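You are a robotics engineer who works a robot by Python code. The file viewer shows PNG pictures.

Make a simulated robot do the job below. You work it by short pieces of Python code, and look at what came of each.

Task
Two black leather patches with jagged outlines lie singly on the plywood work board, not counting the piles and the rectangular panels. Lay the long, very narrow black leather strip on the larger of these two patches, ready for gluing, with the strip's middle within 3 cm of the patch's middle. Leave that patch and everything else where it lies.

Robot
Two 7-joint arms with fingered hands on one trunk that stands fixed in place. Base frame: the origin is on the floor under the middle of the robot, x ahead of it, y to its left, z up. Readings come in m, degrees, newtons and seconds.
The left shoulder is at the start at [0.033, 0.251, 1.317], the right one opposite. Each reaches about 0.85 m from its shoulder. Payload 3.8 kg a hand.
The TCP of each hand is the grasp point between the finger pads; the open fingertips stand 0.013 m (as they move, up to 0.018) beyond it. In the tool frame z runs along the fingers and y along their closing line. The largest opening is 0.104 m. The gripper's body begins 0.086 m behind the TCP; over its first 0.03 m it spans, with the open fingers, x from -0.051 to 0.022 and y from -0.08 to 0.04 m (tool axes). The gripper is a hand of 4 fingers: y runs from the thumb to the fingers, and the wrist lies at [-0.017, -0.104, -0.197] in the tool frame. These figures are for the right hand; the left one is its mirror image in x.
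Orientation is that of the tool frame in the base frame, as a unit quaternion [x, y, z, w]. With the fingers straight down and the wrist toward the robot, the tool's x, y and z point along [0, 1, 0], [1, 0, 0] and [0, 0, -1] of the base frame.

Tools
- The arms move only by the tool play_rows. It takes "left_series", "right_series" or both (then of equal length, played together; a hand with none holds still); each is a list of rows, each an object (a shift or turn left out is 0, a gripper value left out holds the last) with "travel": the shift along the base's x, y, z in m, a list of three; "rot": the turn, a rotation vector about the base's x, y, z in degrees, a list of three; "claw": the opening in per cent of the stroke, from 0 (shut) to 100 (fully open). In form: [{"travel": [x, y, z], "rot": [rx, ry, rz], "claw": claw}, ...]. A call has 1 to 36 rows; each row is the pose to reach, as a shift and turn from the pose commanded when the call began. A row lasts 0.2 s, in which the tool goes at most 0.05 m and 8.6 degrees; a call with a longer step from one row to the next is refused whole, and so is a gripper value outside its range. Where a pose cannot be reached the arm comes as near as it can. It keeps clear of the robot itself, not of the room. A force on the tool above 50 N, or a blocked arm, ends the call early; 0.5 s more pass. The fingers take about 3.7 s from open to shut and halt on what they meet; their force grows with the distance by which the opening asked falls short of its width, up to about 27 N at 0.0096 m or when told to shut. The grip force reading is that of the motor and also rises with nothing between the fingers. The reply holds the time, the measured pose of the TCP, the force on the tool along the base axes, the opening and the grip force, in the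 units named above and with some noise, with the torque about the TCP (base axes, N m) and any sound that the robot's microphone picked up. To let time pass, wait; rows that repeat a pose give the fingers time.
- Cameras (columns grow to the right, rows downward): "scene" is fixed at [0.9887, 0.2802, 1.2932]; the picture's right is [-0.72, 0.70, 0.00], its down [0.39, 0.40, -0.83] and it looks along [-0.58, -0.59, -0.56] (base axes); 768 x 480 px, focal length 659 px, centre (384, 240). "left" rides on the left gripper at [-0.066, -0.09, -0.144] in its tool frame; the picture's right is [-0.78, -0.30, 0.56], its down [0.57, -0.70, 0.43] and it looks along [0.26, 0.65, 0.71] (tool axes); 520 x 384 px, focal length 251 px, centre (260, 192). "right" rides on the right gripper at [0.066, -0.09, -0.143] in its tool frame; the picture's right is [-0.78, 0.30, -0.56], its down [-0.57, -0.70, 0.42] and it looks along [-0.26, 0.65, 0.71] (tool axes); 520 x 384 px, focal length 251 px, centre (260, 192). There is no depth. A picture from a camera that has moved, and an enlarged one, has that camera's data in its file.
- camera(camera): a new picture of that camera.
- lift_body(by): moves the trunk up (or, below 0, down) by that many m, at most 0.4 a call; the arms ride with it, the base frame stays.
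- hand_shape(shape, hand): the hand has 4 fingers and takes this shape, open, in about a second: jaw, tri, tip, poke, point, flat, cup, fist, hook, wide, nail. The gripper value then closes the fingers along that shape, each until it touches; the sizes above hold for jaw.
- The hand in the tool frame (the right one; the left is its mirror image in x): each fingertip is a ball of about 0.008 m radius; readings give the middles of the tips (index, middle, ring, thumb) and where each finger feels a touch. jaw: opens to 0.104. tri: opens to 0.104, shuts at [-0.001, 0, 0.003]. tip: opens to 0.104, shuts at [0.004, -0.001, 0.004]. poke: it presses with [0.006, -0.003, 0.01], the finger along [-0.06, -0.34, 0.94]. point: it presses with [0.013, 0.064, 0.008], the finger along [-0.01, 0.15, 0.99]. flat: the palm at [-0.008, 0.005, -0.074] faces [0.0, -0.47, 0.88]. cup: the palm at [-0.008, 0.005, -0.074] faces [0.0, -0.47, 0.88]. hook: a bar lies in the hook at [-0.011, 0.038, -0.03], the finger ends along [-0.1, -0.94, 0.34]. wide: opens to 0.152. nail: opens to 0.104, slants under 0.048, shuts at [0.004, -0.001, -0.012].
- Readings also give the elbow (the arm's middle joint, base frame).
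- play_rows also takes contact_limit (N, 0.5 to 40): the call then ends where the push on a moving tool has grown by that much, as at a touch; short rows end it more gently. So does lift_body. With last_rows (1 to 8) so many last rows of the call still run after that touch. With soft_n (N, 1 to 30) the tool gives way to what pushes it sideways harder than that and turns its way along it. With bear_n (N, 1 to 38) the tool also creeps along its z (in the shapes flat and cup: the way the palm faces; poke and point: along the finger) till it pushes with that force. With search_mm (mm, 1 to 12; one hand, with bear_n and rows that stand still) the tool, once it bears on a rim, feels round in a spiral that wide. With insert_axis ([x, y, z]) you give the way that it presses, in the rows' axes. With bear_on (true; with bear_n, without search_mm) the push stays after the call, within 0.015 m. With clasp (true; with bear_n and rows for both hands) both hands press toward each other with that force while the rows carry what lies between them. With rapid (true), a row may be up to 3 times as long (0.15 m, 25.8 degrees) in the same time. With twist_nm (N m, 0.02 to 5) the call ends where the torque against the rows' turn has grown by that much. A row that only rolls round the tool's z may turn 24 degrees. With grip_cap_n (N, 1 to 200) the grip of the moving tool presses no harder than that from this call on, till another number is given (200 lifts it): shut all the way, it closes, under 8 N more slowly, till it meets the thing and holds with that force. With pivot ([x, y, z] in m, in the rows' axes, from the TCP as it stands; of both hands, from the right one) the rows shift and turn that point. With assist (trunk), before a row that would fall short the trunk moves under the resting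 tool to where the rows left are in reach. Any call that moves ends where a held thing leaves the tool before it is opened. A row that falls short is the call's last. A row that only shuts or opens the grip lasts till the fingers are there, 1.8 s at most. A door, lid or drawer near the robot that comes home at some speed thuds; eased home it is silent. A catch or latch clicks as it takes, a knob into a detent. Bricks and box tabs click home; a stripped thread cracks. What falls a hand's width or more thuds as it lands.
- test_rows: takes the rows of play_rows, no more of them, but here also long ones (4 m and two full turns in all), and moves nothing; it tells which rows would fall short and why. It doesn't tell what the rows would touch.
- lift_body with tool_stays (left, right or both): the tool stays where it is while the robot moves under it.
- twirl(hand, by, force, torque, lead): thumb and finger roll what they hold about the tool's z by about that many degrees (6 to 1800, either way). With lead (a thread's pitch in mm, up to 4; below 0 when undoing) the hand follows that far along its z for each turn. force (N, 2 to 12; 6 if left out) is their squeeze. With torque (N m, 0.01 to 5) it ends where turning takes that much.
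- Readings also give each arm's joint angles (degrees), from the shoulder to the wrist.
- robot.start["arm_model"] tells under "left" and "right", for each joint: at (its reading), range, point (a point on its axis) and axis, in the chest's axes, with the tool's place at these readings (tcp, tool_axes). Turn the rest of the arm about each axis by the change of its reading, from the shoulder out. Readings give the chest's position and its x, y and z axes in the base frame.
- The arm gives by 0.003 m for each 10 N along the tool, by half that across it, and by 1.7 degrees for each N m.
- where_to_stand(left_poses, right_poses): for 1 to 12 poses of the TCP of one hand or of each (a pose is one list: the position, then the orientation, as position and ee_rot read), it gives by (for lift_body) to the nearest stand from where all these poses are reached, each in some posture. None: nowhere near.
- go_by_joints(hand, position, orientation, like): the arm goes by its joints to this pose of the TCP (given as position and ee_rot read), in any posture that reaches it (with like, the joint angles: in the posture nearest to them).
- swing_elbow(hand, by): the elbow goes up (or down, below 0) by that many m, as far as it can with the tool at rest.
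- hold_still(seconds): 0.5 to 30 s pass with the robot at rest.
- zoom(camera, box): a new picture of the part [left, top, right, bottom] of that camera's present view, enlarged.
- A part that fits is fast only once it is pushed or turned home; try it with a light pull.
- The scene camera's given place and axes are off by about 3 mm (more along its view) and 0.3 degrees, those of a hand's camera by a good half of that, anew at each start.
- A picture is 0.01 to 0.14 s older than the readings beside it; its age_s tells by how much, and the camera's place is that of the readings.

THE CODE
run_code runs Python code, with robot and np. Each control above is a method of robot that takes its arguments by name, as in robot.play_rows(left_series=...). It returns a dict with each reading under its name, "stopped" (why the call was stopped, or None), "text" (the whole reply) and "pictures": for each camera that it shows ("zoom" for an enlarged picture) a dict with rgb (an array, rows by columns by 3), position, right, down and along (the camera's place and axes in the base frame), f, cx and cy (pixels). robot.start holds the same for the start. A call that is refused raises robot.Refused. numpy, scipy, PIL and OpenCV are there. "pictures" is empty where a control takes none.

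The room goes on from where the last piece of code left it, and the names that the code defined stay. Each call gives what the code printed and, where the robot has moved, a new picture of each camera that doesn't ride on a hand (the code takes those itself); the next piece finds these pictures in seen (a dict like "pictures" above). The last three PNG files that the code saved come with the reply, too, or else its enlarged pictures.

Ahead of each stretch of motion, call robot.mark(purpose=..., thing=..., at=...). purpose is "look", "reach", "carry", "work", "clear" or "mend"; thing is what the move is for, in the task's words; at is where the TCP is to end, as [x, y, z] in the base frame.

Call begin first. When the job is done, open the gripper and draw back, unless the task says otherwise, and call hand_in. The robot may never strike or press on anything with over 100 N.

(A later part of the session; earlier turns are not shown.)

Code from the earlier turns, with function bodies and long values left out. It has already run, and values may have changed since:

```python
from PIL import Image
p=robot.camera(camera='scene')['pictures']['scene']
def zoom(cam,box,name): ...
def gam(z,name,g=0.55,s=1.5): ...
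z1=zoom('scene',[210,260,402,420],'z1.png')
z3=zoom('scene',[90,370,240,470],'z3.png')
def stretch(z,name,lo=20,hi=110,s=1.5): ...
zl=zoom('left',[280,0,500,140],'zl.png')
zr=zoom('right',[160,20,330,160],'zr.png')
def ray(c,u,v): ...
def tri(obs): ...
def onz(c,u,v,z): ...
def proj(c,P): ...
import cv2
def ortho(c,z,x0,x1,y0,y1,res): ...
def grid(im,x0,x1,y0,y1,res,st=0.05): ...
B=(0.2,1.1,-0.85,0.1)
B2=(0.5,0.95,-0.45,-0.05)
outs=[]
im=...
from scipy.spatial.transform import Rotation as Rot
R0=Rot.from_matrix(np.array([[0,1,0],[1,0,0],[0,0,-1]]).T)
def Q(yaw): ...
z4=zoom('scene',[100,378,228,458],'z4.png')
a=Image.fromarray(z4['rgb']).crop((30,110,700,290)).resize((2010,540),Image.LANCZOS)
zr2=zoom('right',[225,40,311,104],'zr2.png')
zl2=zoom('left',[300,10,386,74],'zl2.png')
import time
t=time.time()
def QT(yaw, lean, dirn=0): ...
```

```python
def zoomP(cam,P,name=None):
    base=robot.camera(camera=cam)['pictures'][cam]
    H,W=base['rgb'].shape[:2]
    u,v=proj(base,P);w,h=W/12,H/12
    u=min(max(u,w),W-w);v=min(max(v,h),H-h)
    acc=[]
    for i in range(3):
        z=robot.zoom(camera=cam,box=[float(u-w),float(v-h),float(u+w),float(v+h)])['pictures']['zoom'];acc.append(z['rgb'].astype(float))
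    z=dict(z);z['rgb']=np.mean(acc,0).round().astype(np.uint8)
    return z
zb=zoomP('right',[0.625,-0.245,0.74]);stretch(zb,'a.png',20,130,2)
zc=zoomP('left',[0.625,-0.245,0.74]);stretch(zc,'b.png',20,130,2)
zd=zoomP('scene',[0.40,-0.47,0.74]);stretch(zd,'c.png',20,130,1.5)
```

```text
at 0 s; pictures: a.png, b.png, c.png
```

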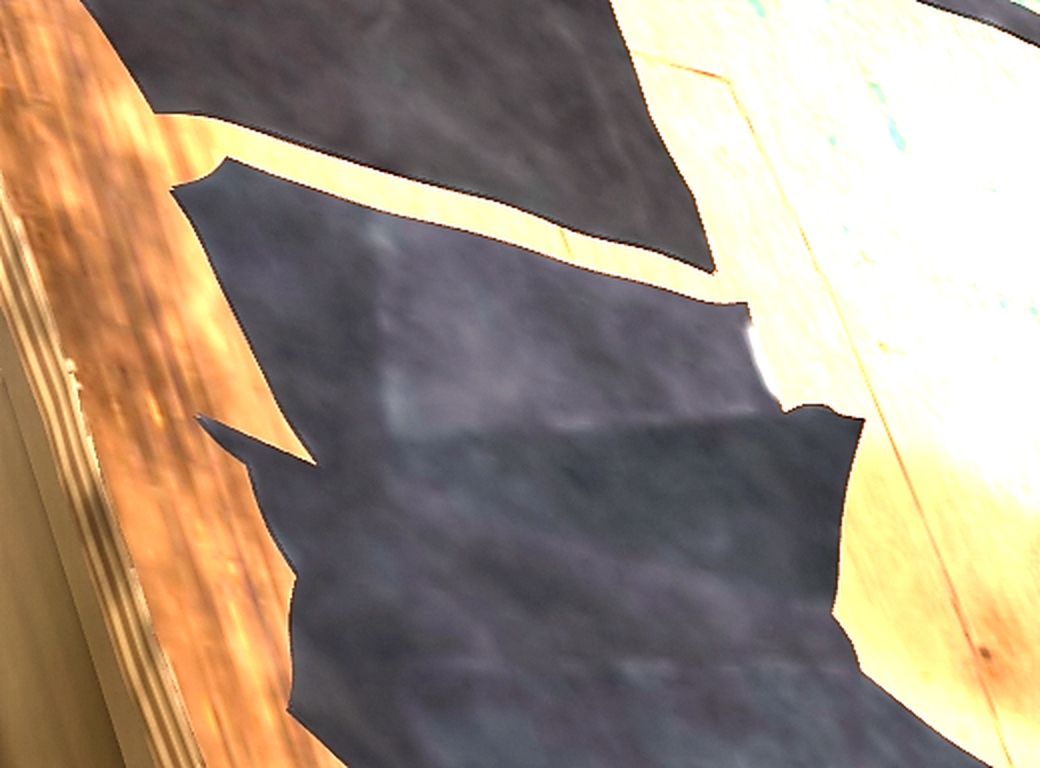

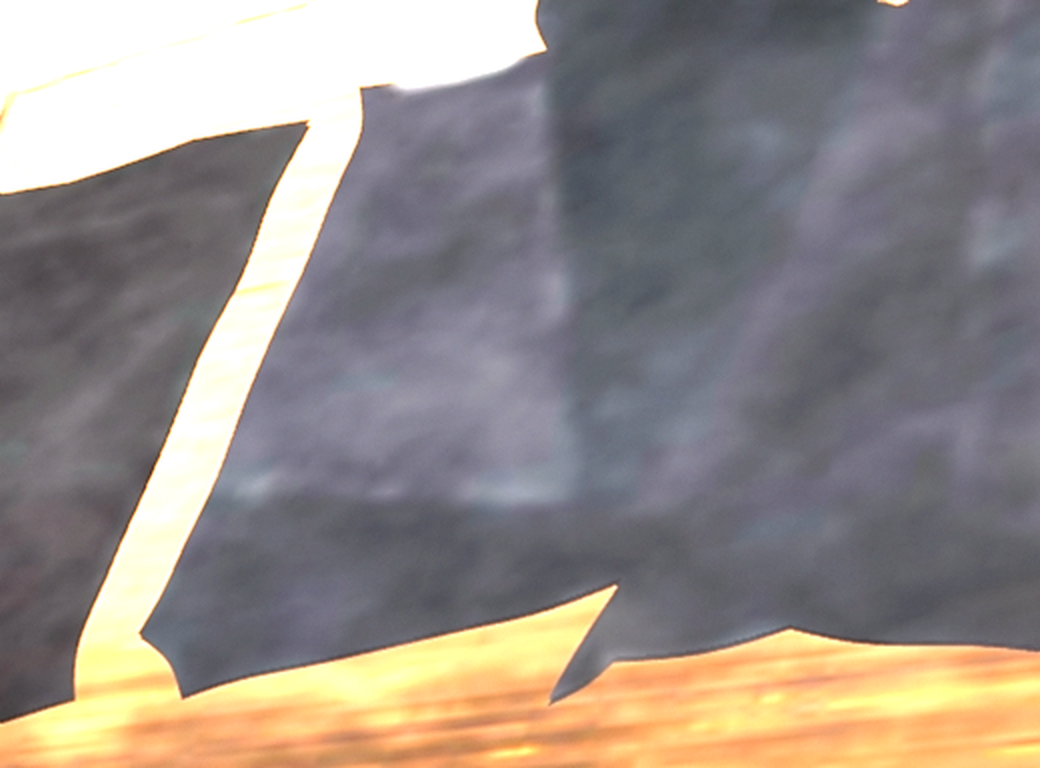

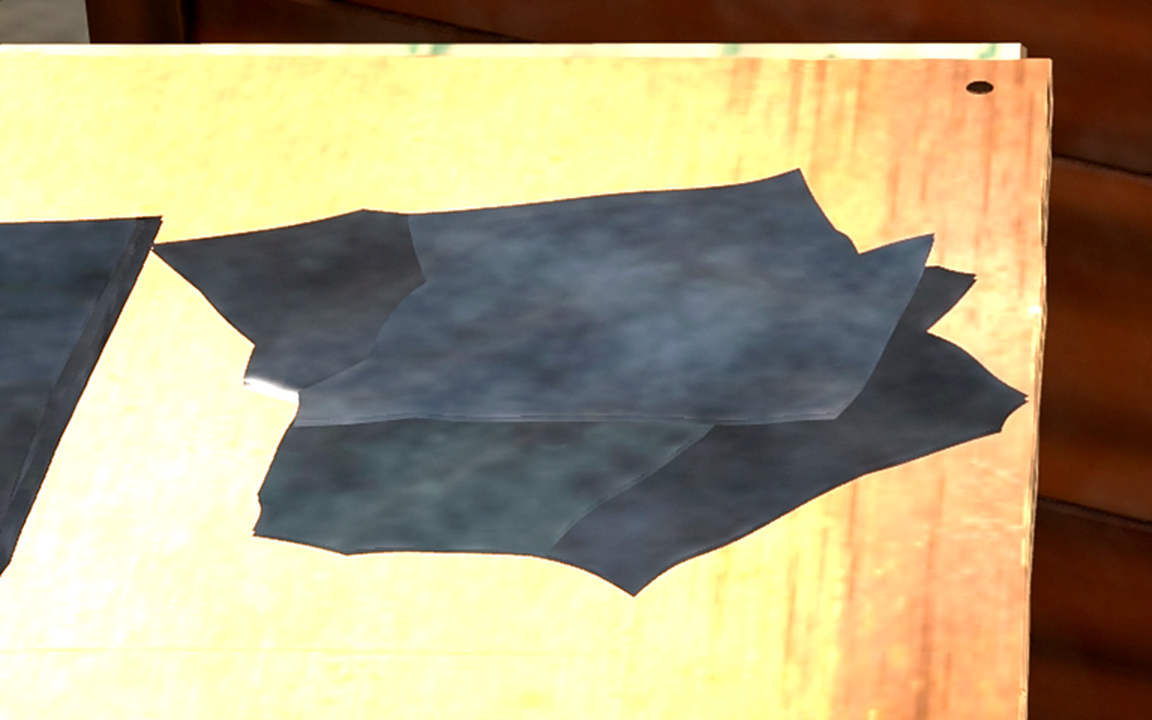

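```python
pr=robot.camera(camera='right')['pictures']['right']
print('sack',tri([(p,478,318),(pr,163/2,722/2)]))
print('jar top',tri([(p,192,231),(zr,860/2,465/2)]))
print('jar base',onz(p,201,296,0.738))
def state(r,h='right'):
    print('t',r['clock'],'stop',r['stopped'])
    for k in ('position','ee_rot','force','torque','width','grip_force','shape','fingertips','joint angles','elbow'):
        print(' ',k,r.get(h+'_'+k))
    print('  chest',r['chest position'],r['chest axes'][0],r['trunk travel left (down, up)'],'left',r['left_position'],r['left_force'])
def ease(n):
    s=np.arange(1,n+1)/n;return (1-np.cos(np.pi*s))/2
def rows_to(d,rv=(0,0,0),n=10,claw=None,c0=None,bulge=(0,0,0)):
    out=[]
    for i,s in enumerate(ease(n)):
        r={'travel':(np.array(d)*s+np.array(bulge)*4*s*(1-s)).tolist(),'rot':(np.array(rv,float)*s).tolist()}
        if claw is not None: r['claw']=float(claw if c0 is None else c0+(claw-c0)*(i+1)/n)
        out.append(r)
    return out
P0=np.array(robot.start['right_position'])
P1=np.array([0.58,-0.25,0.92])
rows=rows_to(P1-P0,(0,0,37.6),14,22,100)
print(robot.test_rows(right_series=rows)['text'])
print(robot.test_rows(right_series=rows+[{'travel':(np.array([0.8245,-0.247,0.735])-P0).tolist(),'rot':[0,0,37.6]}])['text'])
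```

```text
sack (array([ 0.16481966, -0.30661207,  0.43183855]), [5.9, 5.9])
jar top (array([ 0.67919195, -0.37881592,  0.83660989]), [3.3, 3.3])
jar base [ 0.68530068 -0.38047734  0.738     ]
every row is in reach
right fingertips at the last pose, as now bent (base frame): [[0.619, -0.204, 0.919], [0.633, -0.221, 0.918], [0.647, -0.241, 0.922], [0.532, -0.286, 0.921]]
right hand would fall short: row 15 (row 15: the arm is stretched; short by 0.2 m and 0.0 degrees; the last pose is in reach with the trunk moved by -0.45 m; with assist the robot looks for a place from which the rows are in reach)
right fingertips at the last pose, as now bent (base frame): [[0.863, -0.201, 0.734], [0.878, -0.218, 0.733], [0.892, -0.238, 0.737], [0.776, -0.283, 0.736]]
at 0 s; pictures: scene
```

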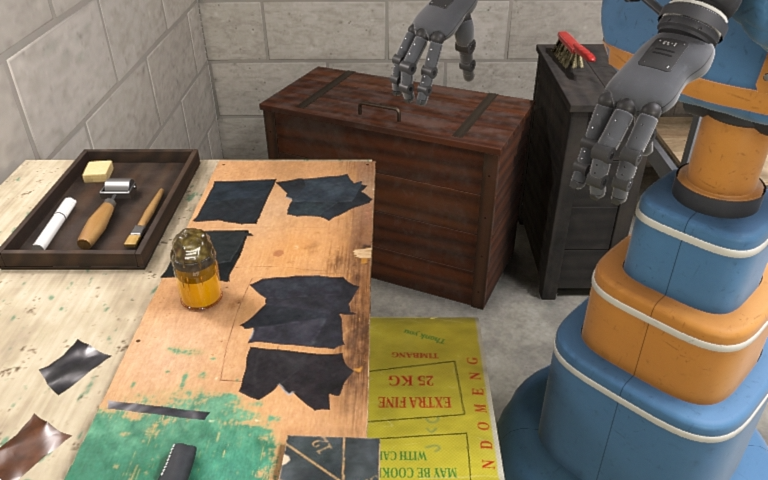

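```python
pl=robot.camera(camera='left')['pictures']['left']
print('sack outer left corner',tri([(pl,538/2,472/2),(pr,83/2,108/2)]))
print('notice box outer left',tri([(pl,669/2,466/2),(pr,155/2,240/2)]))
print('notice box outer right',tri([(pl,861/2,510/2),(pr,176/2,400/2)]))
print('rice box outer right',tri([(p,912/2,722/2),(pr,208/2,537/2)]))
print('rice box outer left',tri([(p,928/2,829/2),(pr,186/2,432/2),(pl,905/2,521/2)]))
print('NET N',tri([(pl,582/2,432/2),(pr,162/2,150/2)]))
print('RICE R',tri([(pl,945/2,375/2),(pr,343/2,432/2)]))
print('leg',tri([(pl,590/2,310/2),(pr,238/2,135/2)]))
```

```text
sack outer left corner (array([0.69458735, 0.20874843, 0.44410626]), [2.3, 2.3])
notice box outer left (array([0.57866399, 0.02075262, 0.45819684]), [1.7, 1.7])
notice box outer right (array([ 0.42018013, -0.12932711,  0.46219024]), [2.2, 2.2])
rice box outer right (array([ 0.3106503 , -0.23988501,  0.46151033]), [4.9, 4.9])
rice box outer left (array([ 0.39302914, -0.15434123,  0.45927963]), [6.6, 4.2, 2.6])
NET N (array([0.70073115, 0.10816454, 0.46040769]), [1.6, 1.6])
RICE R (array([ 0.51260323, -0.29811789,  0.42297282]), [1.4, 1.4])
leg (array([ 0.65733447, -0.023654  ,  0.66116893]), [36.3, 36.3])
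at 0 s; pictures: none, as the robot has not moved
```

```python
robot.mark(purpose='reach',thing='long, very narrow black leather strip',at=[0.824,-0.247,0.742])
r=robot.hand_shape(shape='nail',hand='right');state(r)
P1=np.array([0.60,-0.25,0.90])
rows=rows_to(P1-P0,(0,0,37.6),14,24,100)
t=robot.test_rows(right_series=rows)['text'];print(t)
if t.startswith('every row'):
    r=robot.play_rows(right_series=rows);state(r)
    c1=robot.camera(camera='right')['pictures']['right'];gam(c1,'r.png',0.9,2)
```

```text
t 0.9 stop None
  position [0.2745, -0.3333, 0.9344]
  ee_rot [0.706, 0.708, 0.001, -0.003]
  force [-0.6, -0.2, -0.1]
  torque [0.0, -0.02, 0.0]
  width 0.098
  grip_force 0.1
  shape nail
  fingertips [[0.0122, 0.0575, 0.0036], [-0.0105, -0.0027, -0.0419], [-0.0293, -0.0064, -0.0521], [0.0001, -0.0601, 0.0008]]
  joint angles [-38.0, 34.4, 13.1, 143.8, 22.3, -66.9, 22.0]
  elbow [-0.1146, -0.4388, 1.0969]
  chest [0.0137, -0.0012, 1.3167] [0.9994, 0.0, -0.0345] [-0.467, 0.289] left [0.3653, -0.0008, 0.9599] [-0.1, 0.0, 0.8]
every row is in reach
right fingertips at the last pose, as now bent (base frame): [[0.638, -0.204, 0.899], [0.604, -0.26, 0.944], [0.612, -0.277, 0.954], [0.552, -0.286, 0.901]]
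t 4.3 stop None
  position [0.5994, -0.249, 0.8994]
  ee_rot [0.442, 0.897, -0.001, -0.001]
  force [0.0, 0.0, 0.3]
  torque [-0.01, -0.07, -0.01]
  width 0.0263
  grip_force 0.0
  shape nail
  fingertips [[0.0088, 0.0176, -0.0117], [-0.0111, -0.0042, -0.0458], [-0.0304, -0.0069, -0.0545], [0.0013, -0.0219, -0.0143]]
  joint angles [38.5, 25.2, -26.5, 69.1, 51.3, -62.1, -27.7]
  elbow [0.2305, -0.3781, 1.0916]
  chest [0.0157, -0.0004, 1.3159] [0.9994, 0.0001, -0.0359] [-0.467, 0.289] left [0.3656, -0.001, 0.9599] [-0.8, 0.1, 0.1]
at 4 s; pictures: scene, r.png
```

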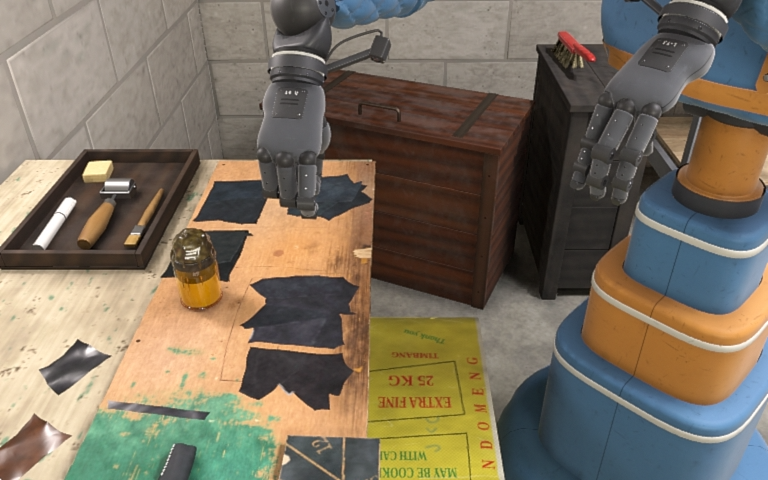

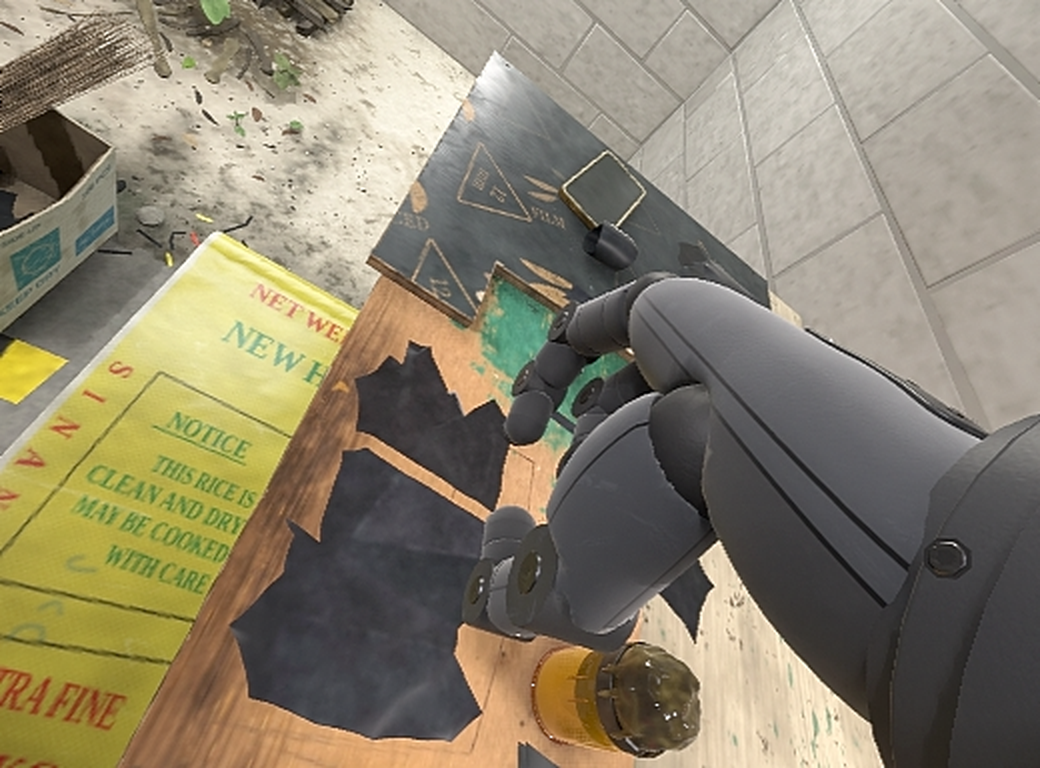

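```python
c1z=zoomP('right',[0.68,-0.2,0.738]); c1y=zoomP('right',[0.62,-0.25,0.738])
r=robot.lift_body(by=-0.27,tool_stays='right');state(r);print(r['left_elbow'])
```

```text
t 8.8 stop None
  position [0.6006, -0.2489, 0.8997]
  ee_rot [0.44, 0.898, -0.001, 0.0]
  force [1.1, 0.5, 0.2]
  torque [-0.02, 0.0, 0.03]
  width 0.0246
  grip_force 0.1
  shape nail
  fingertips [[0.0093, 0.0184, -0.0123], [-0.0111, -0.0042, -0.0458], [-0.0304, -0.0069, -0.0545], [0.0012, -0.0217, -0.0132]]
  joint angles [63.5, 33.8, -17.5, 103.7, 59.9, -100.4, -3.0]
  elbow [0.3302, -0.4238, 0.8918]
  chest [0.0889, 0.0001, 1.0469] [0.9733, 0.0002, -0.2294] [-0.197, 0.559] left [0.3643, -0.0014, 0.6691] [1.2, -0.1, 0.4]
[0.1303, 0.2298, 0.723]
at 9 s; pictures: scene, 079_zoom.png, 080_zoom.png, 081_zoom.png
```

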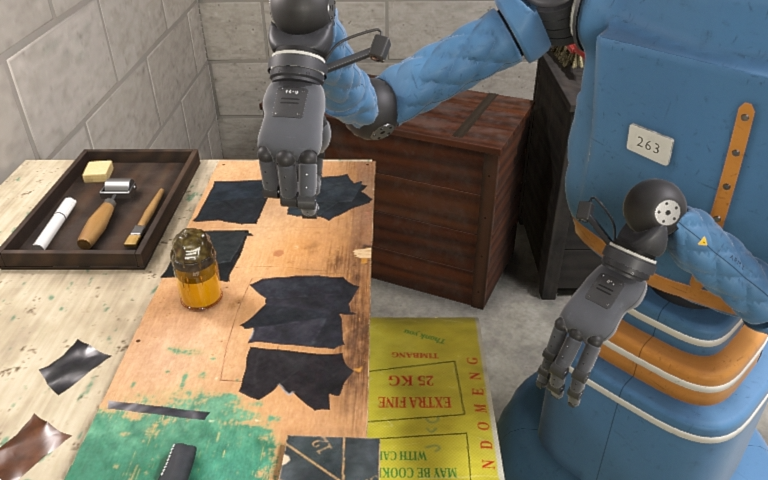

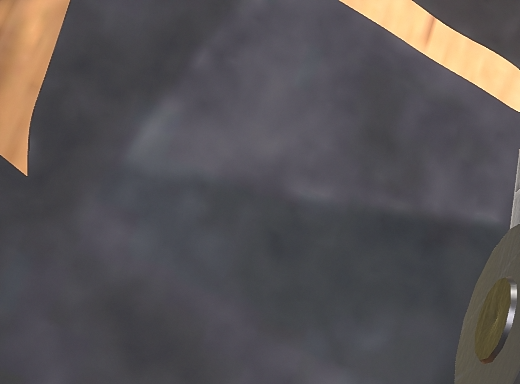

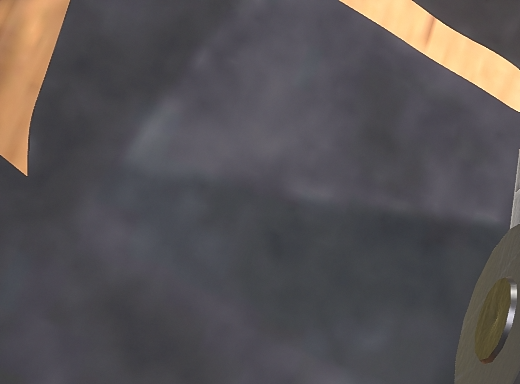

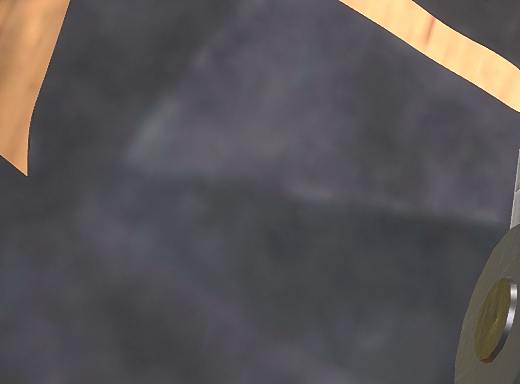

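```python
from scipy.optimize import least_squares
M=robot.start['arm_model']['right']
def fk(q):
    pts=np.array(M['point']+[M['tcp']]);ax=np.array(M['axis']);T=np.array(M['tool_axes']).T
    for i in range(7):
        R=Rot.from_rotvec(ax[i]/np.linalg.norm(ax[i])*np.radians(q[i]-M['at'][i])).as_matrix()
        pts[i+1:]=(pts[i+1:]-pts[i])@R.T+pts[i];ax[i+1:]=ax[i+1:]@R.T;T=R@T
    return pts,T
def world(q,cp,pitch):
    C=Rot.from_euler('y',pitch,degrees=True).as_matrix();pts,T=fk(q);return pts@C.T+cp,C@T
def swivel(pts):
    S,E,W=pts[1],pts[3],pts[5];n=(W-S)/np.linalg.norm(W-S)
    d=np.array([0,0,-1.]);d-=n*(d@n);d/=np.linalg.norm(d);o=np.cross(d,n);e=E-S
    return np.degrees(np.arctan2(e@o,e@d))
def ik(P,R,cp,pitch,sw,q0):
    def f(q):
        pts,T=world(q,cp,pitch)
        return np.r_[(pts[-1]-P)*1000,np.degrees(Rot.from_matrix(T@R.T).as_rotvec()),(swivel(pts)-sw)*0.3]
    s=least_squares(f,q0);pts,T=world(s.x,cp,pitch);return s.x,pts,np.abs(s.fun).max()
q=np.array(r['right_joint angles']);pts,T=world(q,np.array(r['chest position']),13.26);print(pts[[1,3,5,7]].round(3),swivel(pts))
cpA=np.array(r['chest position']);cpB=np.array([0.14,0,0.857])
for nm,P,yaw,cp,pi in (('now',[0.6,-0.25,0.9],37.6,cpA,13.3),('A',[0.74,-0.25,0.84],37.6,cpA,13.3),('B',[0.74,-0.25,0.84],37.6,cpB,21),('C',[0.824,-0.25,0.735],37.6,cpB,21),('mid',[0.68,-0.25,0.80],15,cpB,21),('D',[0.605,-0.27,0.74],0,cpB,21),('D37',[0.605,-0.27,0.74],37.6,cpB,21),('E',[0.58,-0.27,0.86],0,cpB,21)):
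    for sw in (40,65,90):
        x,pts,e=ik(np.array(P),Rot.from_quat(Q(yaw)).as_matrix(),cp,pi,sw,q);print(nm,sw,x.round(0),pts[3].round(3),round(e,1))
Pc=np.array(r['right_position'])
for x in (0.74,0.76,0.78): print(x,robot.test_rows(right_series=rows_to(np.array([x,-0.25,0.83])-Pc))['text'][:200])
```

```text
[[ 0.107 -0.249  1.044]
 [ 0.335 -0.421  0.891]
 [ 0.527 -0.324  1.099]
 [ 0.599 -0.247  0.902]] 35.146743096139375
now 40 [ 65.  38. -21. 103.  63. -97.  -1.] [ 0.329 -0.437  0.902] 0.0
now 65 [ 80.  53. -49. 103.  77. -77.   5.] [ 0.309 -0.493  0.978] 0.0
now 90 [112.  60. -92. 103.  91. -57.   8.] [ 0.294 -0.512  1.072] 0.0
A 40 [ 78.  25. -33.  60.  59. -79. -23.] [ 0.388 -0.372  0.94 ] 0.0
A 65 [ 88.  34. -60.  60.  79. -67. -18.] [ 0.384 -0.406  0.985] 0.0
A 90 [102.  37. -90.  60. 100. -54. -18.] [ 0.383 -0.419  1.04 ] 0.0
B 40 [104.  29. -34.  68.  66. -98. -11.] [ 0.449 -0.39   0.842] 0.0
B 65 [116.  38. -62.  68.  87. -84.  -8.] [ 0.426 -0.426  0.89 ] 0.0
B 90 [133.  41. -94.  68. 108. -69. -10.] [ 0.403 -0.436  0.949] 0.0
C 40 [104.  19. -38.  39.  62. -80. -29.] [ 0.468 -0.339  0.836] 0.0
C 65 [110.  24. -64.  39.  85. -72. -26.] [ 0.462 -0.358  0.862] 0.0
C 90 [119.  26. -91.  39. 109. -64. -28.] [ 0.457 -0.364  0.893] 0.0
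mid 40 [  89.   33.  -27.   98.   53. -106.   20.] [ 0.425 -0.415  0.774] 0.0
mid 65 [105.  47. -55.  98.  70. -89.  29.] [ 0.395 -0.469  0.844] 0.0
mid 90 [132.  52. -93.  98.  85. -70.  33.] [ 0.364 -0.486  0.929] 0.0
D 40 [  72.   38.  -20.  121.   45. -115.   37.] [ 0.379 -0.438  0.709] 0.0
D 65 [ 88.  56. -45. 121.  60. -97.  51.] [ 0.35  -0.503  0.794] 0.0
D 90 [128.  63. -93. 121.  71. -77.  61.] [ 0.322 -0.524  0.899] 0.0
D37 40 [  71.   43.  -16.  112.   69. -102.    3.] [ 0.363 -0.462  0.719] 0.0
D37 65 [ 87.  60. -44. 112.  83. -81.   8.] [ 0.33  -0.518  0.799] 0.0
D37 90 [130.  67. -98. 112.  96. -60.   8.] [ 0.303 -0.535  0.898] 0.0
E 40 [  95.   38.  -24.  116.   59. -126.   43.] [ 0.416 -0.439  0.806] 0.0
E 65 [ 113.   54.  -51.  116.   76. -106.   53.] [ 0.363 -0.498  0.877] 0.0
E 90 [150.  60. -97. 116.  88. -84.  56.] [ 0.305 -0.514  0.965] 0.0
0.74 every row is in reach
right fingertips at the last pose, as now bent (base frame): [[0.748, -0.231, 0.843], [0.742, -0.261, 0.877], [0.752, -0.278, 0.885], [0.721, -0.262, 0.844]]
0.76 every row is in reach
right fingertips at the last pose, as now bent (base frame): [[0.768, -0.231, 0.843], [0.762, -0.261, 0.877], [0.772, -0.278, 0.885], [0.741, -0.262, 0.844]]
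0.78 every row is in reach
right fingertips at the last pose, as now bent (base frame): [[0.788, -0.231, 0.843], [0.782, -0.261, 0.877], [0.792, -0.278, 0.885], [0.761, -0.262, 0.844]]
at 9 s; pictures: scene
```

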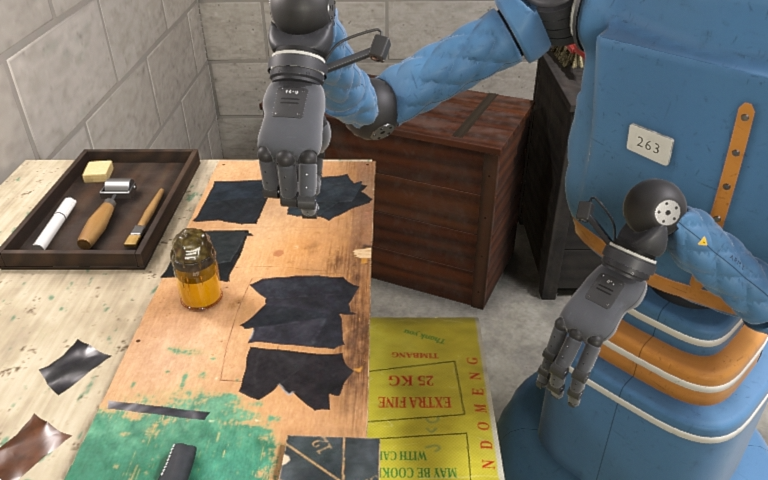

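```python
robot.mark(purpose='reach',thing='long, very narrow black leather strip',at=[0.824,-0.247,0.742])
P2=np.array([0.78,-0.25,0.83])
r=robot.play_rows(right_series=rows_to(P2-P1,n=9));state(r)
c2=robot.camera(camera='right')['pictures']['right'];gam(c2,'r.png',0.9,2)
print(robot.test_rows(right_series=rows_to(np.array([0.829,-0.25,0.732])-P2,n=6))['text'])
print(swivel(world(np.array(r['right_joint angles']),np.array(r['chest position']),13.3)[0]))
```

```text
t 11.7 stop None
  position [0.7775, -0.248, 0.8305]
  ee_rot [0.44, 0.898, -0.001, 0.0]
  force [0.9, 0.1, -0.3]
  torque [0.01, 0.03, 0.02]
  width 0.0246
  grip_force 0.0
  shape nail
  fingertips [[0.0093, 0.0184, -0.0123], [-0.0111, -0.0042, -0.0458], [-0.0304, -0.0069, -0.0545], [0.0012, -0.0217, -0.0132]]
  joint angles [84.4, 16.4, -26.4, 40.6, 52.0, -75.9, -33.5]
  elbow [0.4108, -0.3287, 0.9672]
  chest [0.0893, 0.0003, 1.0469] [0.9733, 0.0002, -0.2297] [-0.197, 0.559] left [0.366, -0.0012, 0.669] [-0.7, 0.9, -0.6]
right hand would fall short: row 3, 4, 5, 6 (row 3: the arm is stretched; short by 0.016 m and 0.0 degrees; the last pose is in reach with the trunk moved by -0.1 m; with assist the robot looks for a place from which the rows are in reach)
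right fingertips at the last pose, as now bent (base frame): [[0.838, -0.23, 0.745], [0.832, -0.26, 0.779], [0.841, -0.277, 0.787], [0.81, -0.261, 0.746]]
30.194269689683
at 12 s; pictures: scene, r.png
```

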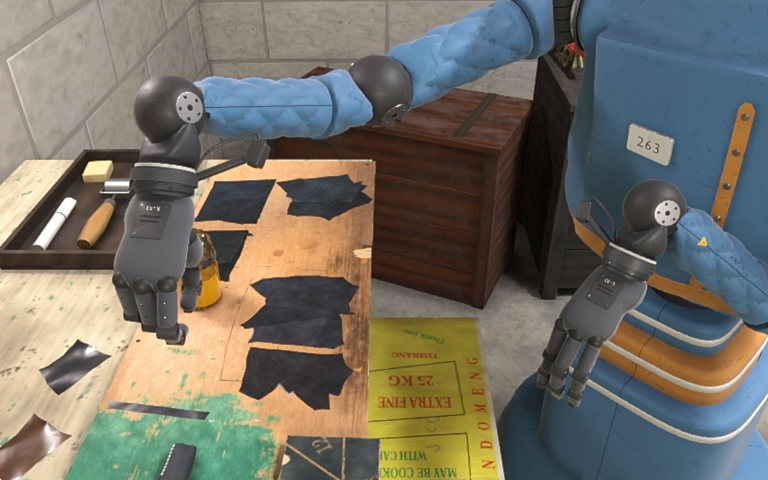

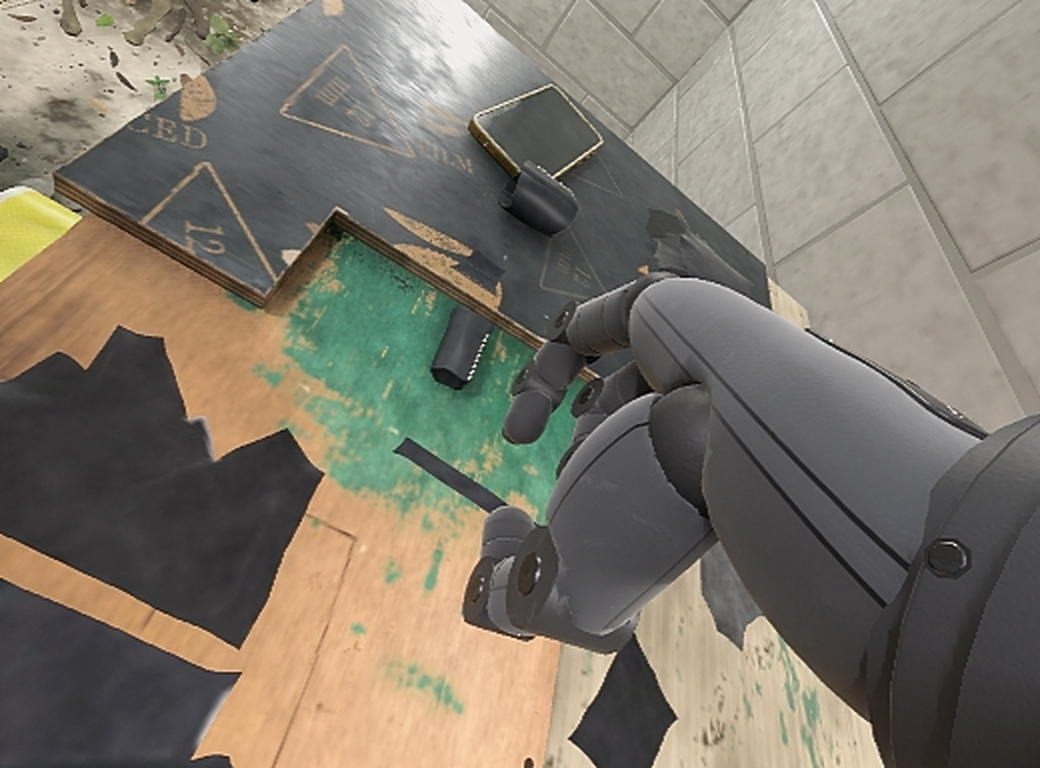

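```python
r=robot.lift_body(by=-0.14,tool_stays='right');state(r);print(r['left_elbow'])
c3=robot.camera(camera='right')['pictures']['right']
c3z=zoomP('right',[0.80,-0.22,0.738]);gam(c3z,'a.png',0.9,2)
s3=zoomP('scene',[0.778,-0.248,0.845]);gam(s3,'b.png',0.8,1.5)
def tips(r):
    return np.array(r['right_position'])+Rot.from_quat(r['right_ee_rot']).apply(np.array(r['right_fingertips']))
print(tips(r).round(4));print(proj(s3,tips(r))*1.5)
c3t=zoomP('right',tips(r)[[0,3]].mean(0));gam(c3t,'c.png',0.8,2);print(proj(c3t,tips(r))*2)
print(robot.test_rows(right_series=rows_to(np.array([0.832,-0.25,0.73])-P2,n=6))['text'])
r3=r
```

```text
t 14.3 stop None
  position [0.7771, -0.2477, 0.8314]
  ee_rot [0.44, 0.898, -0.001, 0.0]
  force [0.3, -0.2, -0.6]
  torque [-0.02, -0.01, 0.03]
  width 0.0246
  grip_force 0.0
  shape nail
  fingertips [[0.0093, 0.0184, -0.0123], [-0.0111, -0.0042, -0.0458], [-0.0304, -0.0069, -0.0545], [0.0012, -0.0217, -0.0132]]
  joint angles [98.8, 22.4, -23.4, 65.4, 54.1, -97.6, -17.7]
  elbow [0.466, -0.3644, 0.85]
  chest [0.1546, -0.0008, 0.9046] [0.9157, 0.0003, -0.4019] [-0.057, 0.699] left [0.3589, -0.0005, 0.4942] [0.4, 0.3, -0.3]
[0.1654, 0.2465, 0.5729]
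[[ 0.786  -0.2291  0.8437]
 [ 0.7806 -0.259   0.8772]
 [ 0.7903 -0.2759  0.8859]
 [ 0.7592 -0.26    0.8446]]
[[600.55554858 479.72550669]
 [455.57370612 108.28195006]
 [288.83316872  18.53161288]
 [667.34860808 243.19345986]]
[[ 559.07372499   76.4416685 ]
 [1158.74814833  391.35537356]
 [1577.85592918  596.31346973]
 [ 474.75465448  741.68351806]]
every row is in reach
right fingertips at the last pose, as now bent (base frame): [[0.839, -0.23, 0.743], [0.833, -0.26, 0.777], [0.842, -0.277, 0.785], [0.812, -0.262, 0.744]]
at 14 s; pictures: scene, a.png, b.png, c.png
```

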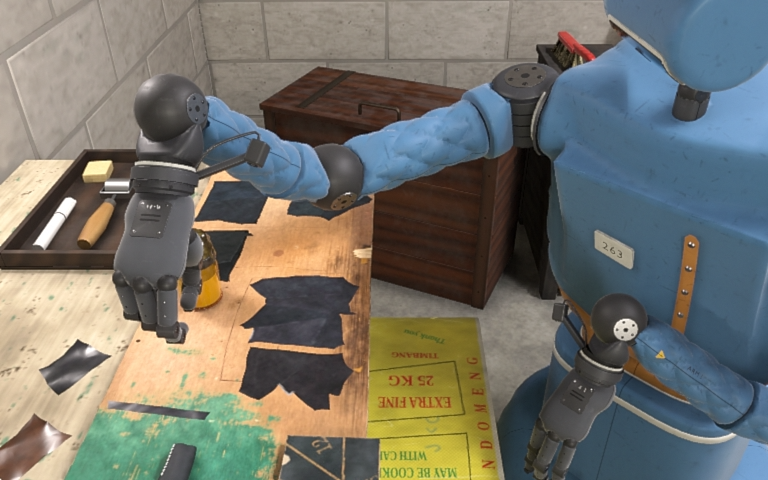

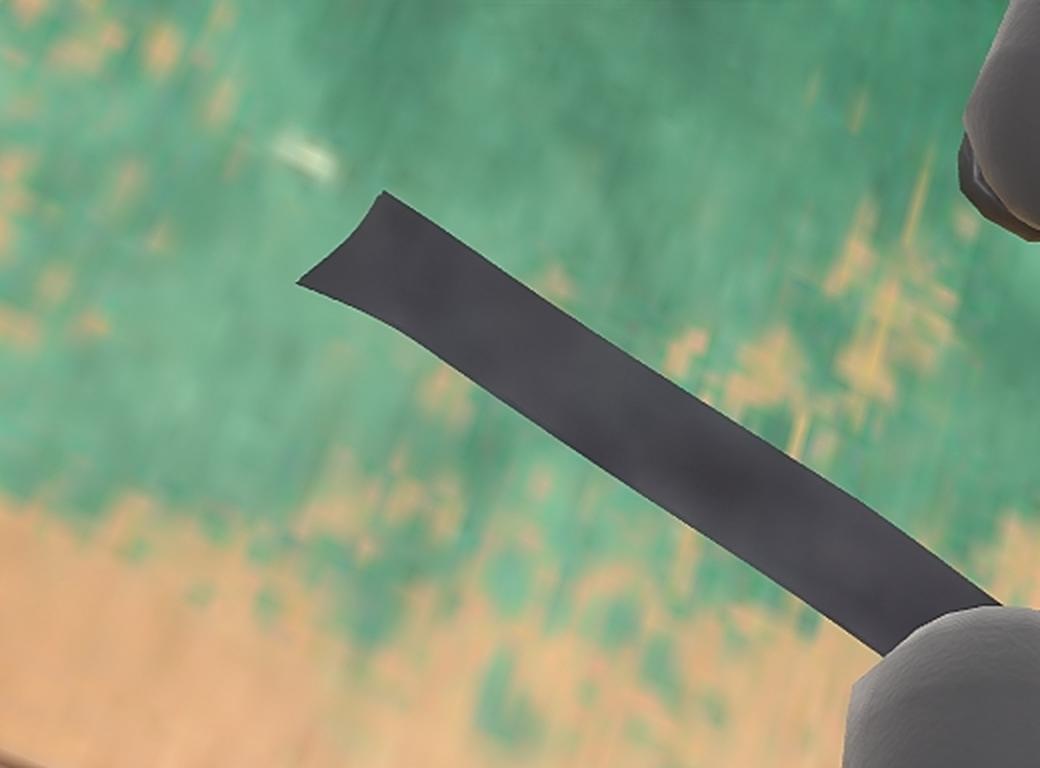

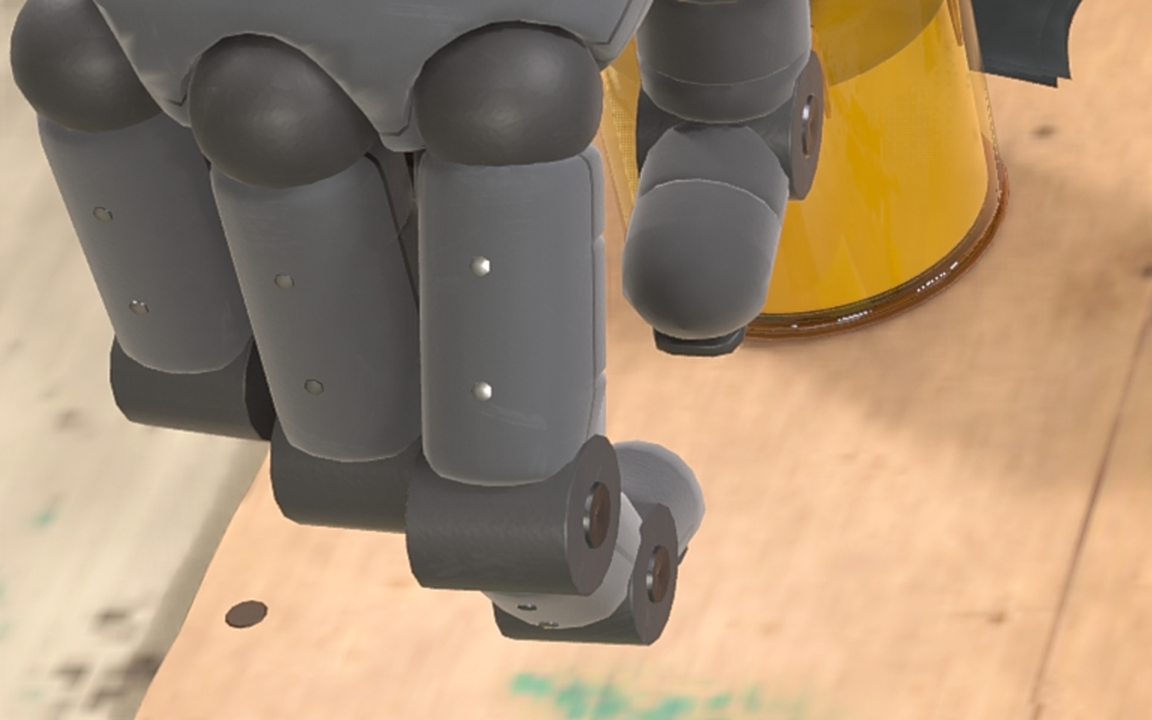

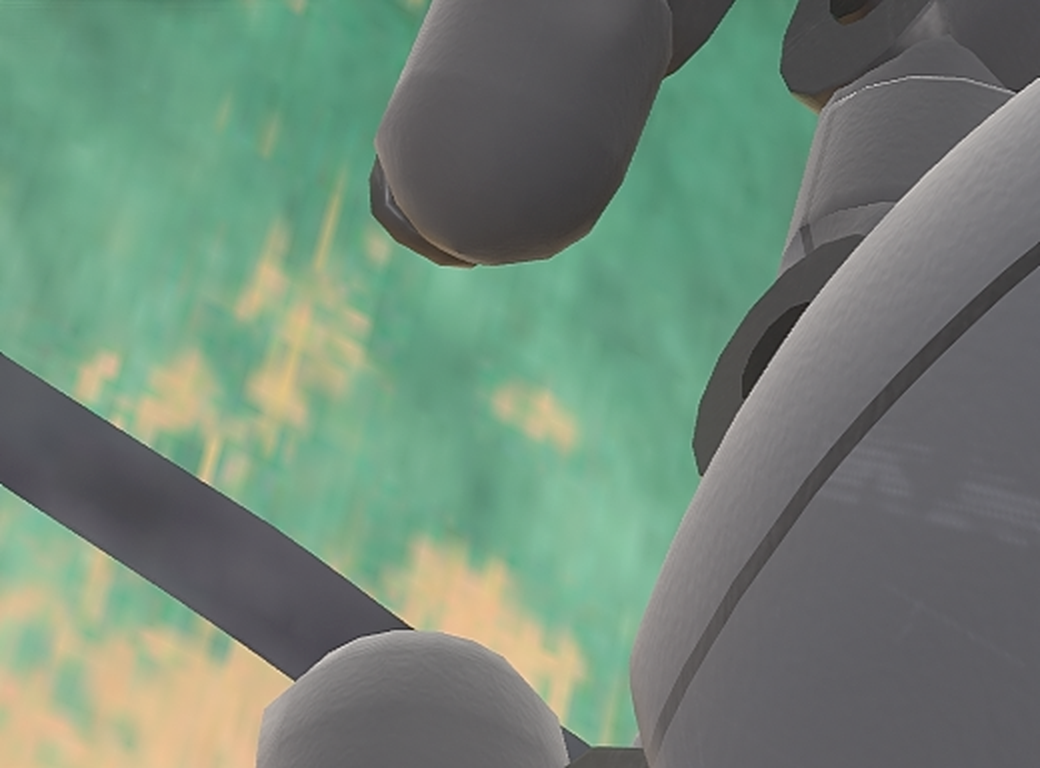

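```python
obs={
'smallcorner':[('s',z1,326,390,1.5),('l',zl,464,285,2),('r',zr,497,416,2),('r',c1,497,509,2),('r',c2,240,650,2)],
'bigspike':[('s',z1,802,241,1.5),('l',zl,564,512,2),('r',zr,261,484,2),('r',c1,287,518,2)],
'bigfar':[('s',z1,323,111,1.5),('l',zl,842,142,2),('r',zr,639,653,2),('r',c1,481,707,2)],
'bignear':[('s',z1,748,380,1.5),('l',zl,415,510,2),('r',zr,250,379,2),('r',c1,343,451,2)],
'smalltip':[('s',z1,684,673,1.5),('l',zl,177,522,2),('r',zr,202,174,2),('r',c1,410,340,2),('r',c2,118,324,2)],
'A1':[('s',z3,903,302,1.5),('l',zl2,391,639,2),('r',zr2,137,301,2),('r',c3z,297,284,2)],
'A2':[('s',z3,863,360,1.5),('l',zl2,338,636,2),('r',zr2,138,260,2),('r',c3z,385,190,2)],
'B1':[('s',z3,169,220,1.5),('l',zl2,619,151,2),('r',zr2,577,466,2)],
'B2':[('s',z3,163,281,1.5),('l',zl2,559,181,2),('r',zr2,552,424,2)],
}
T3=tips(r3)
known=[('s',s3,700,260,1.5,T3[3]),('r',c3t,505,140,2,T3[0]),('r',c3t,412,783,2,T3[3])]
def corr(c,e):
    A=np.stack([c['right'],c['down'],c['along']],1);A2=A@Rot.from_rotvec(e[3:]).as_matrix()
    d=dict(c);d['position']=c['position']+A@e[:3];d['right'],d['down'],d['along']=A2.T;return d
keys=list(obs)
X0=np.array([tri([(c,u/s,v/s) for _,c,u,v,s in obs[k]])[0] for k in keys])
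sig=np.r_[[.003,.003,.005],[np.radians(.3)]*3,([.0018]*3+[np.radians(.18)]*3)*2]
def res(x):
    E=dict(zip('slr',x[:18].reshape(3,6)));X=x[18:].reshape(-1,3);o=[x[:18]/sig]
    for k,P in zip(keys,X):
        for w,c,u,v,s in obs[k]:
            cc=corr(c,E[w]);dist=np.linalg.norm(P-cc['position']);o.append((proj(cc,P)-[u/s,v/s])/c['f']*dist/0.0007)
    for w,c,u,v,s,P in known:
        cc=corr(c,E[w]);dist=np.linalg.norm(P-cc['position']);o.append((proj(cc,P)-[u/s,v/s])/c['f']*dist/0.001)
    return np.concatenate(o)
S=least_squares(res,np.r_[np.zeros(18),X0.ravel()],x_scale=1e-3)
E=dict(zip('slr',S.x[:18].reshape(3,6)));XX=dict(zip(keys,S.x[18:].reshape(-1,3)))
for k in E:print(k,(E[k][:3]*1000).round(1),np.degrees(E[k][3:]).round(2))
for k in XX:print(k,XX[k].round(4))
print(S.fun.round(1))
def strip_fit(c,z,B,seed,thr=150):
    im,X,Y=ortho(c,z,*B,0.0002);g=im.astype(int)
    m=((g[...,2]>=g[...,1]-3)&(g.max(-1)>5)).astype(np.uint8)
    n,lab=cv2.connectedComponents(m);k=lab==lab[int((B[1]-seed[0])/.0002),int((B[3]-seed[1])/.0002)]
    Pp=np.stack([X[k],Y[k]],1);mu=Pp.mean(0);w,V=np.linalg.eigh(np.cov(Pp.T))
    print('mid',mu.round(4),'size',np.sqrt(12*w).round(4),'dir',np.degrees(np.arctan(V[1,1]/V[0,1])).round(1));return im
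B3=(0.76,0.89,-0.31,-0.18)
ims=[grid(strip_fit(corr(c,E[w]),XX['A1'][2],B3,(0.82,-0.24)),*B3,0.0002,0.02) for w,c in (('s',z4),('r',c3z))]
Image.fromarray(np.hstack(ims)).save('o.png')
```

```text
s [-2.  -1.1 -1.3] [ 0.02 -0.12  0.15]
l [-0.1  2.4  0.9] [-0.05 -0.14  0.06]
r [ 2.6 -3.4 -5.2] [-0.1  -0.11 -0.13]
smallcorner [ 0.6976 -0.2572  0.7394]
bigspike [ 0.567  -0.2089  0.7439]
bigfar [ 0.6292 -0.3552  0.7428]
bignear [ 0.6127 -0.1806  0.7395]
smalltip [ 0.6922 -0.1146  0.7396]
A1 [ 0.7861 -0.2036  0.7381]
A2 [ 0.7968 -0.1981  0.7388]
B1 [ 0.8585 -0.296   0.7387]
B2 [ 0.8646 -0.2861  0.7387]
[-0.7 -0.4 -0.3  0.1 -0.4  0.5 -0.1  1.3  0.5 -0.3 -0.8  0.3  1.4 -1.9
 -2.9 -0.6 -0.6 -0.7 -0.9  0.5  0.6 -1.3  1.2 -0.4 -1.9  2.8 -1.2 -3.4
  0.4 -0.2  0.2  0.5  0.3  0.   0.6 -0.1  0.4  0.2 -1.   0.6 -0.8 -1.2
  1.1  2.7  0.2 -0.4  1.1  0.7 -0.3  0.2  1.3 -1.1 -0.6  0.  -0.9  0.6
 -0.3 -0.3  1.2  0.4 -0.9  0.8  0.4  0.1  0.1  0.   0.1  0.   0.4 -0.
 -0.3 -0.3 -0.2 -0.1 -0.5  0.1 -0.   0.2  0.2  0.5  0.4 -0.4 -0.2 -0.3
 -0.4 -0.4 -0.1 -0.1 -0.6  0.2  0.4 -0.2  0.9 -1.1  1.  -0.6]
mid [ 0.8262 -0.2461] size [0.0109 0.1135] dir -52.8
mid [ 0.8177 -0.2366] size [0.015  0.0822] dir -56.3
at 14 s; pictures: o.png
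```

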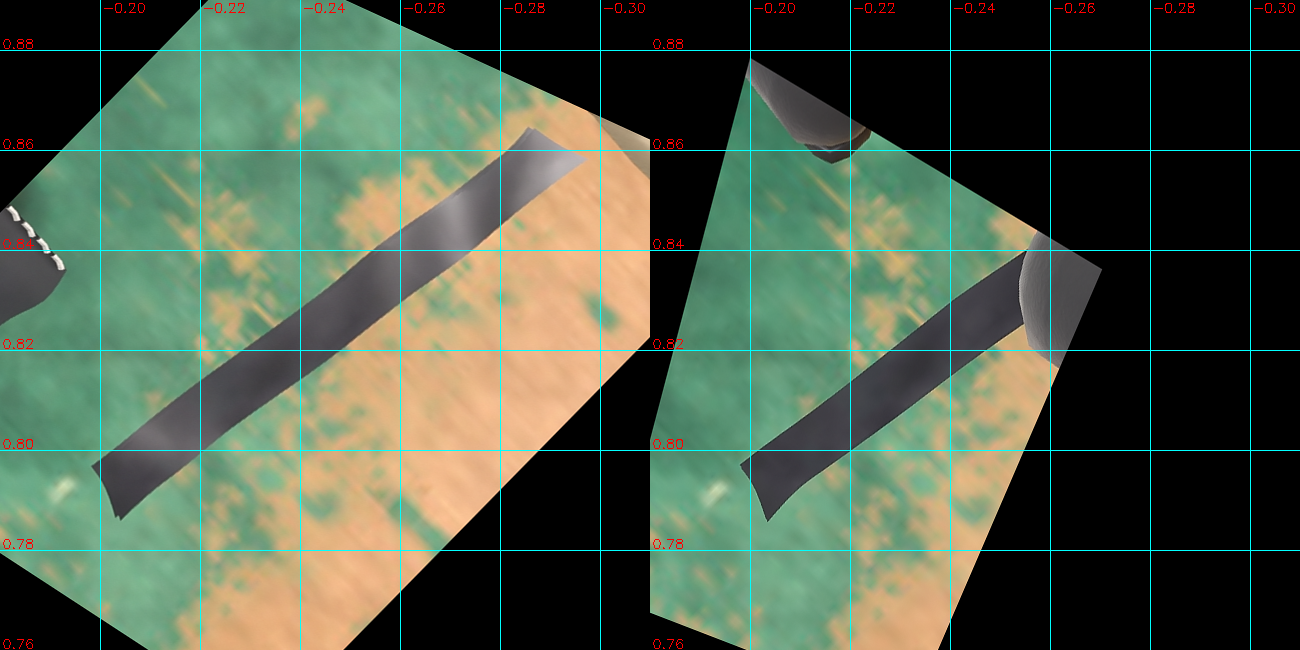

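```python
sc=corr(p,E['s'])
J=onz(sc,201,295,0.7375);print(J)
for z in (0.80,0.81,0.82,0.83):
    Pj=np.r_[J[:2],z];print(z,proj(sc,Pj).round(1),'r px of 0.03',0.03*659.4/((Pj-sc['position'])@sc['along']),(proj(corr(c1,E['r']),Pj)*2).round(0))
q=np.array(r3['right_joint angles']);cp=np.array(r3['chest position']);pit=np.degrees(np.arcsin(0.4019))
pts,T=world(q,cp,pit);print(pts[[3,5,7]].round(3),swivel(pts))
def segd(a,b,c):
    t=np.clip((c-a)@(b-a)/((b-a)@(b-a)),0,1);return np.linalg.norm(a+t*(b-a)-c)
Jc=np.r_[J[:2],0.815]
for P in ([0.80,-0.249,0.79],[0.82,-0.249,0.76],[0.8305,-0.249,0.733]):
    for sw in (20,30,45,60,75,90):
        x,pts,e=ik(np.array(P),Rot.from_quat(Q(37.2)).as_matrix(),cp,pit,sw,q)
        print(P,sw,x.round(0),pts[3].round(3),'axis-to-dome-centre',segd(pts[3],pts[5],Jc).round(3),segd(pts[4],pts[5],Jc).round(3))
```

```text
[ 0.68557133 -0.38886648  0.7375    ]
0.8 [193.3 257.2] r px of 0.03 23.263966740710888 [633. 710.]
0.81 [192.  250.8] r px of 0.03 23.418582211593748 [646. 711.]
0.82 [190.7 244.4] r px of 0.03 23.575266623621445 [659. 711.]
0.83 [189.4 237.9] r px of 0.03 23.734061783893676 [674. 712.]
[[ 0.471 -0.362  0.847]
 [ 0.705 -0.324  1.031]
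 [ 0.777 -0.247  0.834]] 29.214576777051057
[0.8, -0.249, 0.79] 20 [ 95.  17. -15.  60.  44. -95. -25.] [ 0.475 -0.336  0.825] axis-to-dome-centre 0.136 0.122
[0.8, -0.249, 0.79] 30 [ 97.  21. -24.  60.  53. -91. -21.] [ 0.471 -0.356  0.835] axis-to-dome-centre 0.136 0.123
[0.8, -0.249, 0.79] 45 [101.  27. -39.  60.  65. -84. -17.] [ 0.464 -0.382  0.855] axis-to-dome-centre 0.141 0.13
[0.8, -0.249, 0.79] 60 [107.  32. -56.  60.  78. -77. -15.] [ 0.458 -0.401  0.881] axis-to-dome-centre 0.149 0.141
[0.8, -0.249, 0.79] 75 [115.  35. -73.  60.  91. -69. -14.] [ 0.451 -0.413  0.912] axis-to-dome-centre 0.159 0.154
[0.8, -0.249, 0.79] 90 [123.  36. -91.  60. 104. -62. -15.] [ 0.445 -0.417  0.944] axis-to-dome-centre 0.168 0.167
[0.82, -0.249, 0.76] 20 [ 95.  15. -16.  52.  43. -89. -29.] [ 0.478 -0.328  0.826] axis-to-dome-centre 0.118 0.106
[0.82, -0.249, 0.76] 30 [ 97.  19. -25.  52.  52. -86. -26.] [ 0.475 -0.345  0.834] axis-to-dome-centre 0.118 0.106
[0.82, -0.249, 0.76] 45 [100.  25. -40.  52.  65. -80. -22.] [ 0.47  -0.367  0.852] axis-to-dome-centre 0.121 0.11
[0.82, -0.249, 0.76] 60 [106.  29. -56.  52.  78. -73. -20.] [ 0.465 -0.384  0.874] axis-to-dome-centre 0.126 0.118
[0.82, -0.249, 0.76] 75 [112.  32. -73.  52.  91. -67. -19.] [ 0.461 -0.395  0.901] axis-to-dome-centre 0.134 0.128
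[0.82, -0.249, 0.76] 90 [120.  32. -91.  52. 105. -60. -20.] [ 0.458 -0.398  0.929] axis-to-dome-centre 0.142 0.139
[0.8305, -0.249, 0.733] 20 [ 95.  15. -16.  48.  43. -85. -31.] [ 0.478 -0.323  0.823] axis-to-dome-centre 0.104 0.093
[0.8305, -0.249, 0.733] 30 [ 96.  18. -26.  48.  52. -82. -29.] [ 0.476 -0.338  0.83 ] axis-to-dome-centre 0.103 0.091
[0.8305, -0.249, 0.733] 45 [ 99.  23. -41.  48.  65. -77. -25.] [ 0.472 -0.358  0.846] axis-to-dome-centre 0.103 0.093
[0.8305, -0.249, 0.733] 60 [104.  27. -57.  48.  78. -71. -23.] [ 0.469 -0.374  0.866] axis-to-dome-centre 0.107 0.099
[0.8305, -0.249, 0.733] 75 [110.  29. -73.  48.  91. -64. -22.] [ 0.467 -0.383  0.889] axis-to-dome-centre 0.113 0.107
[0.8305, -0.249, 0.733] 90 [117.  30. -90.  48. 105. -58. -23.] [ 0.465 -0.386  0.915] axis-to-dome-centre 0.12 0.117
at 14 s; pictures: none, as the robot has not moved
```

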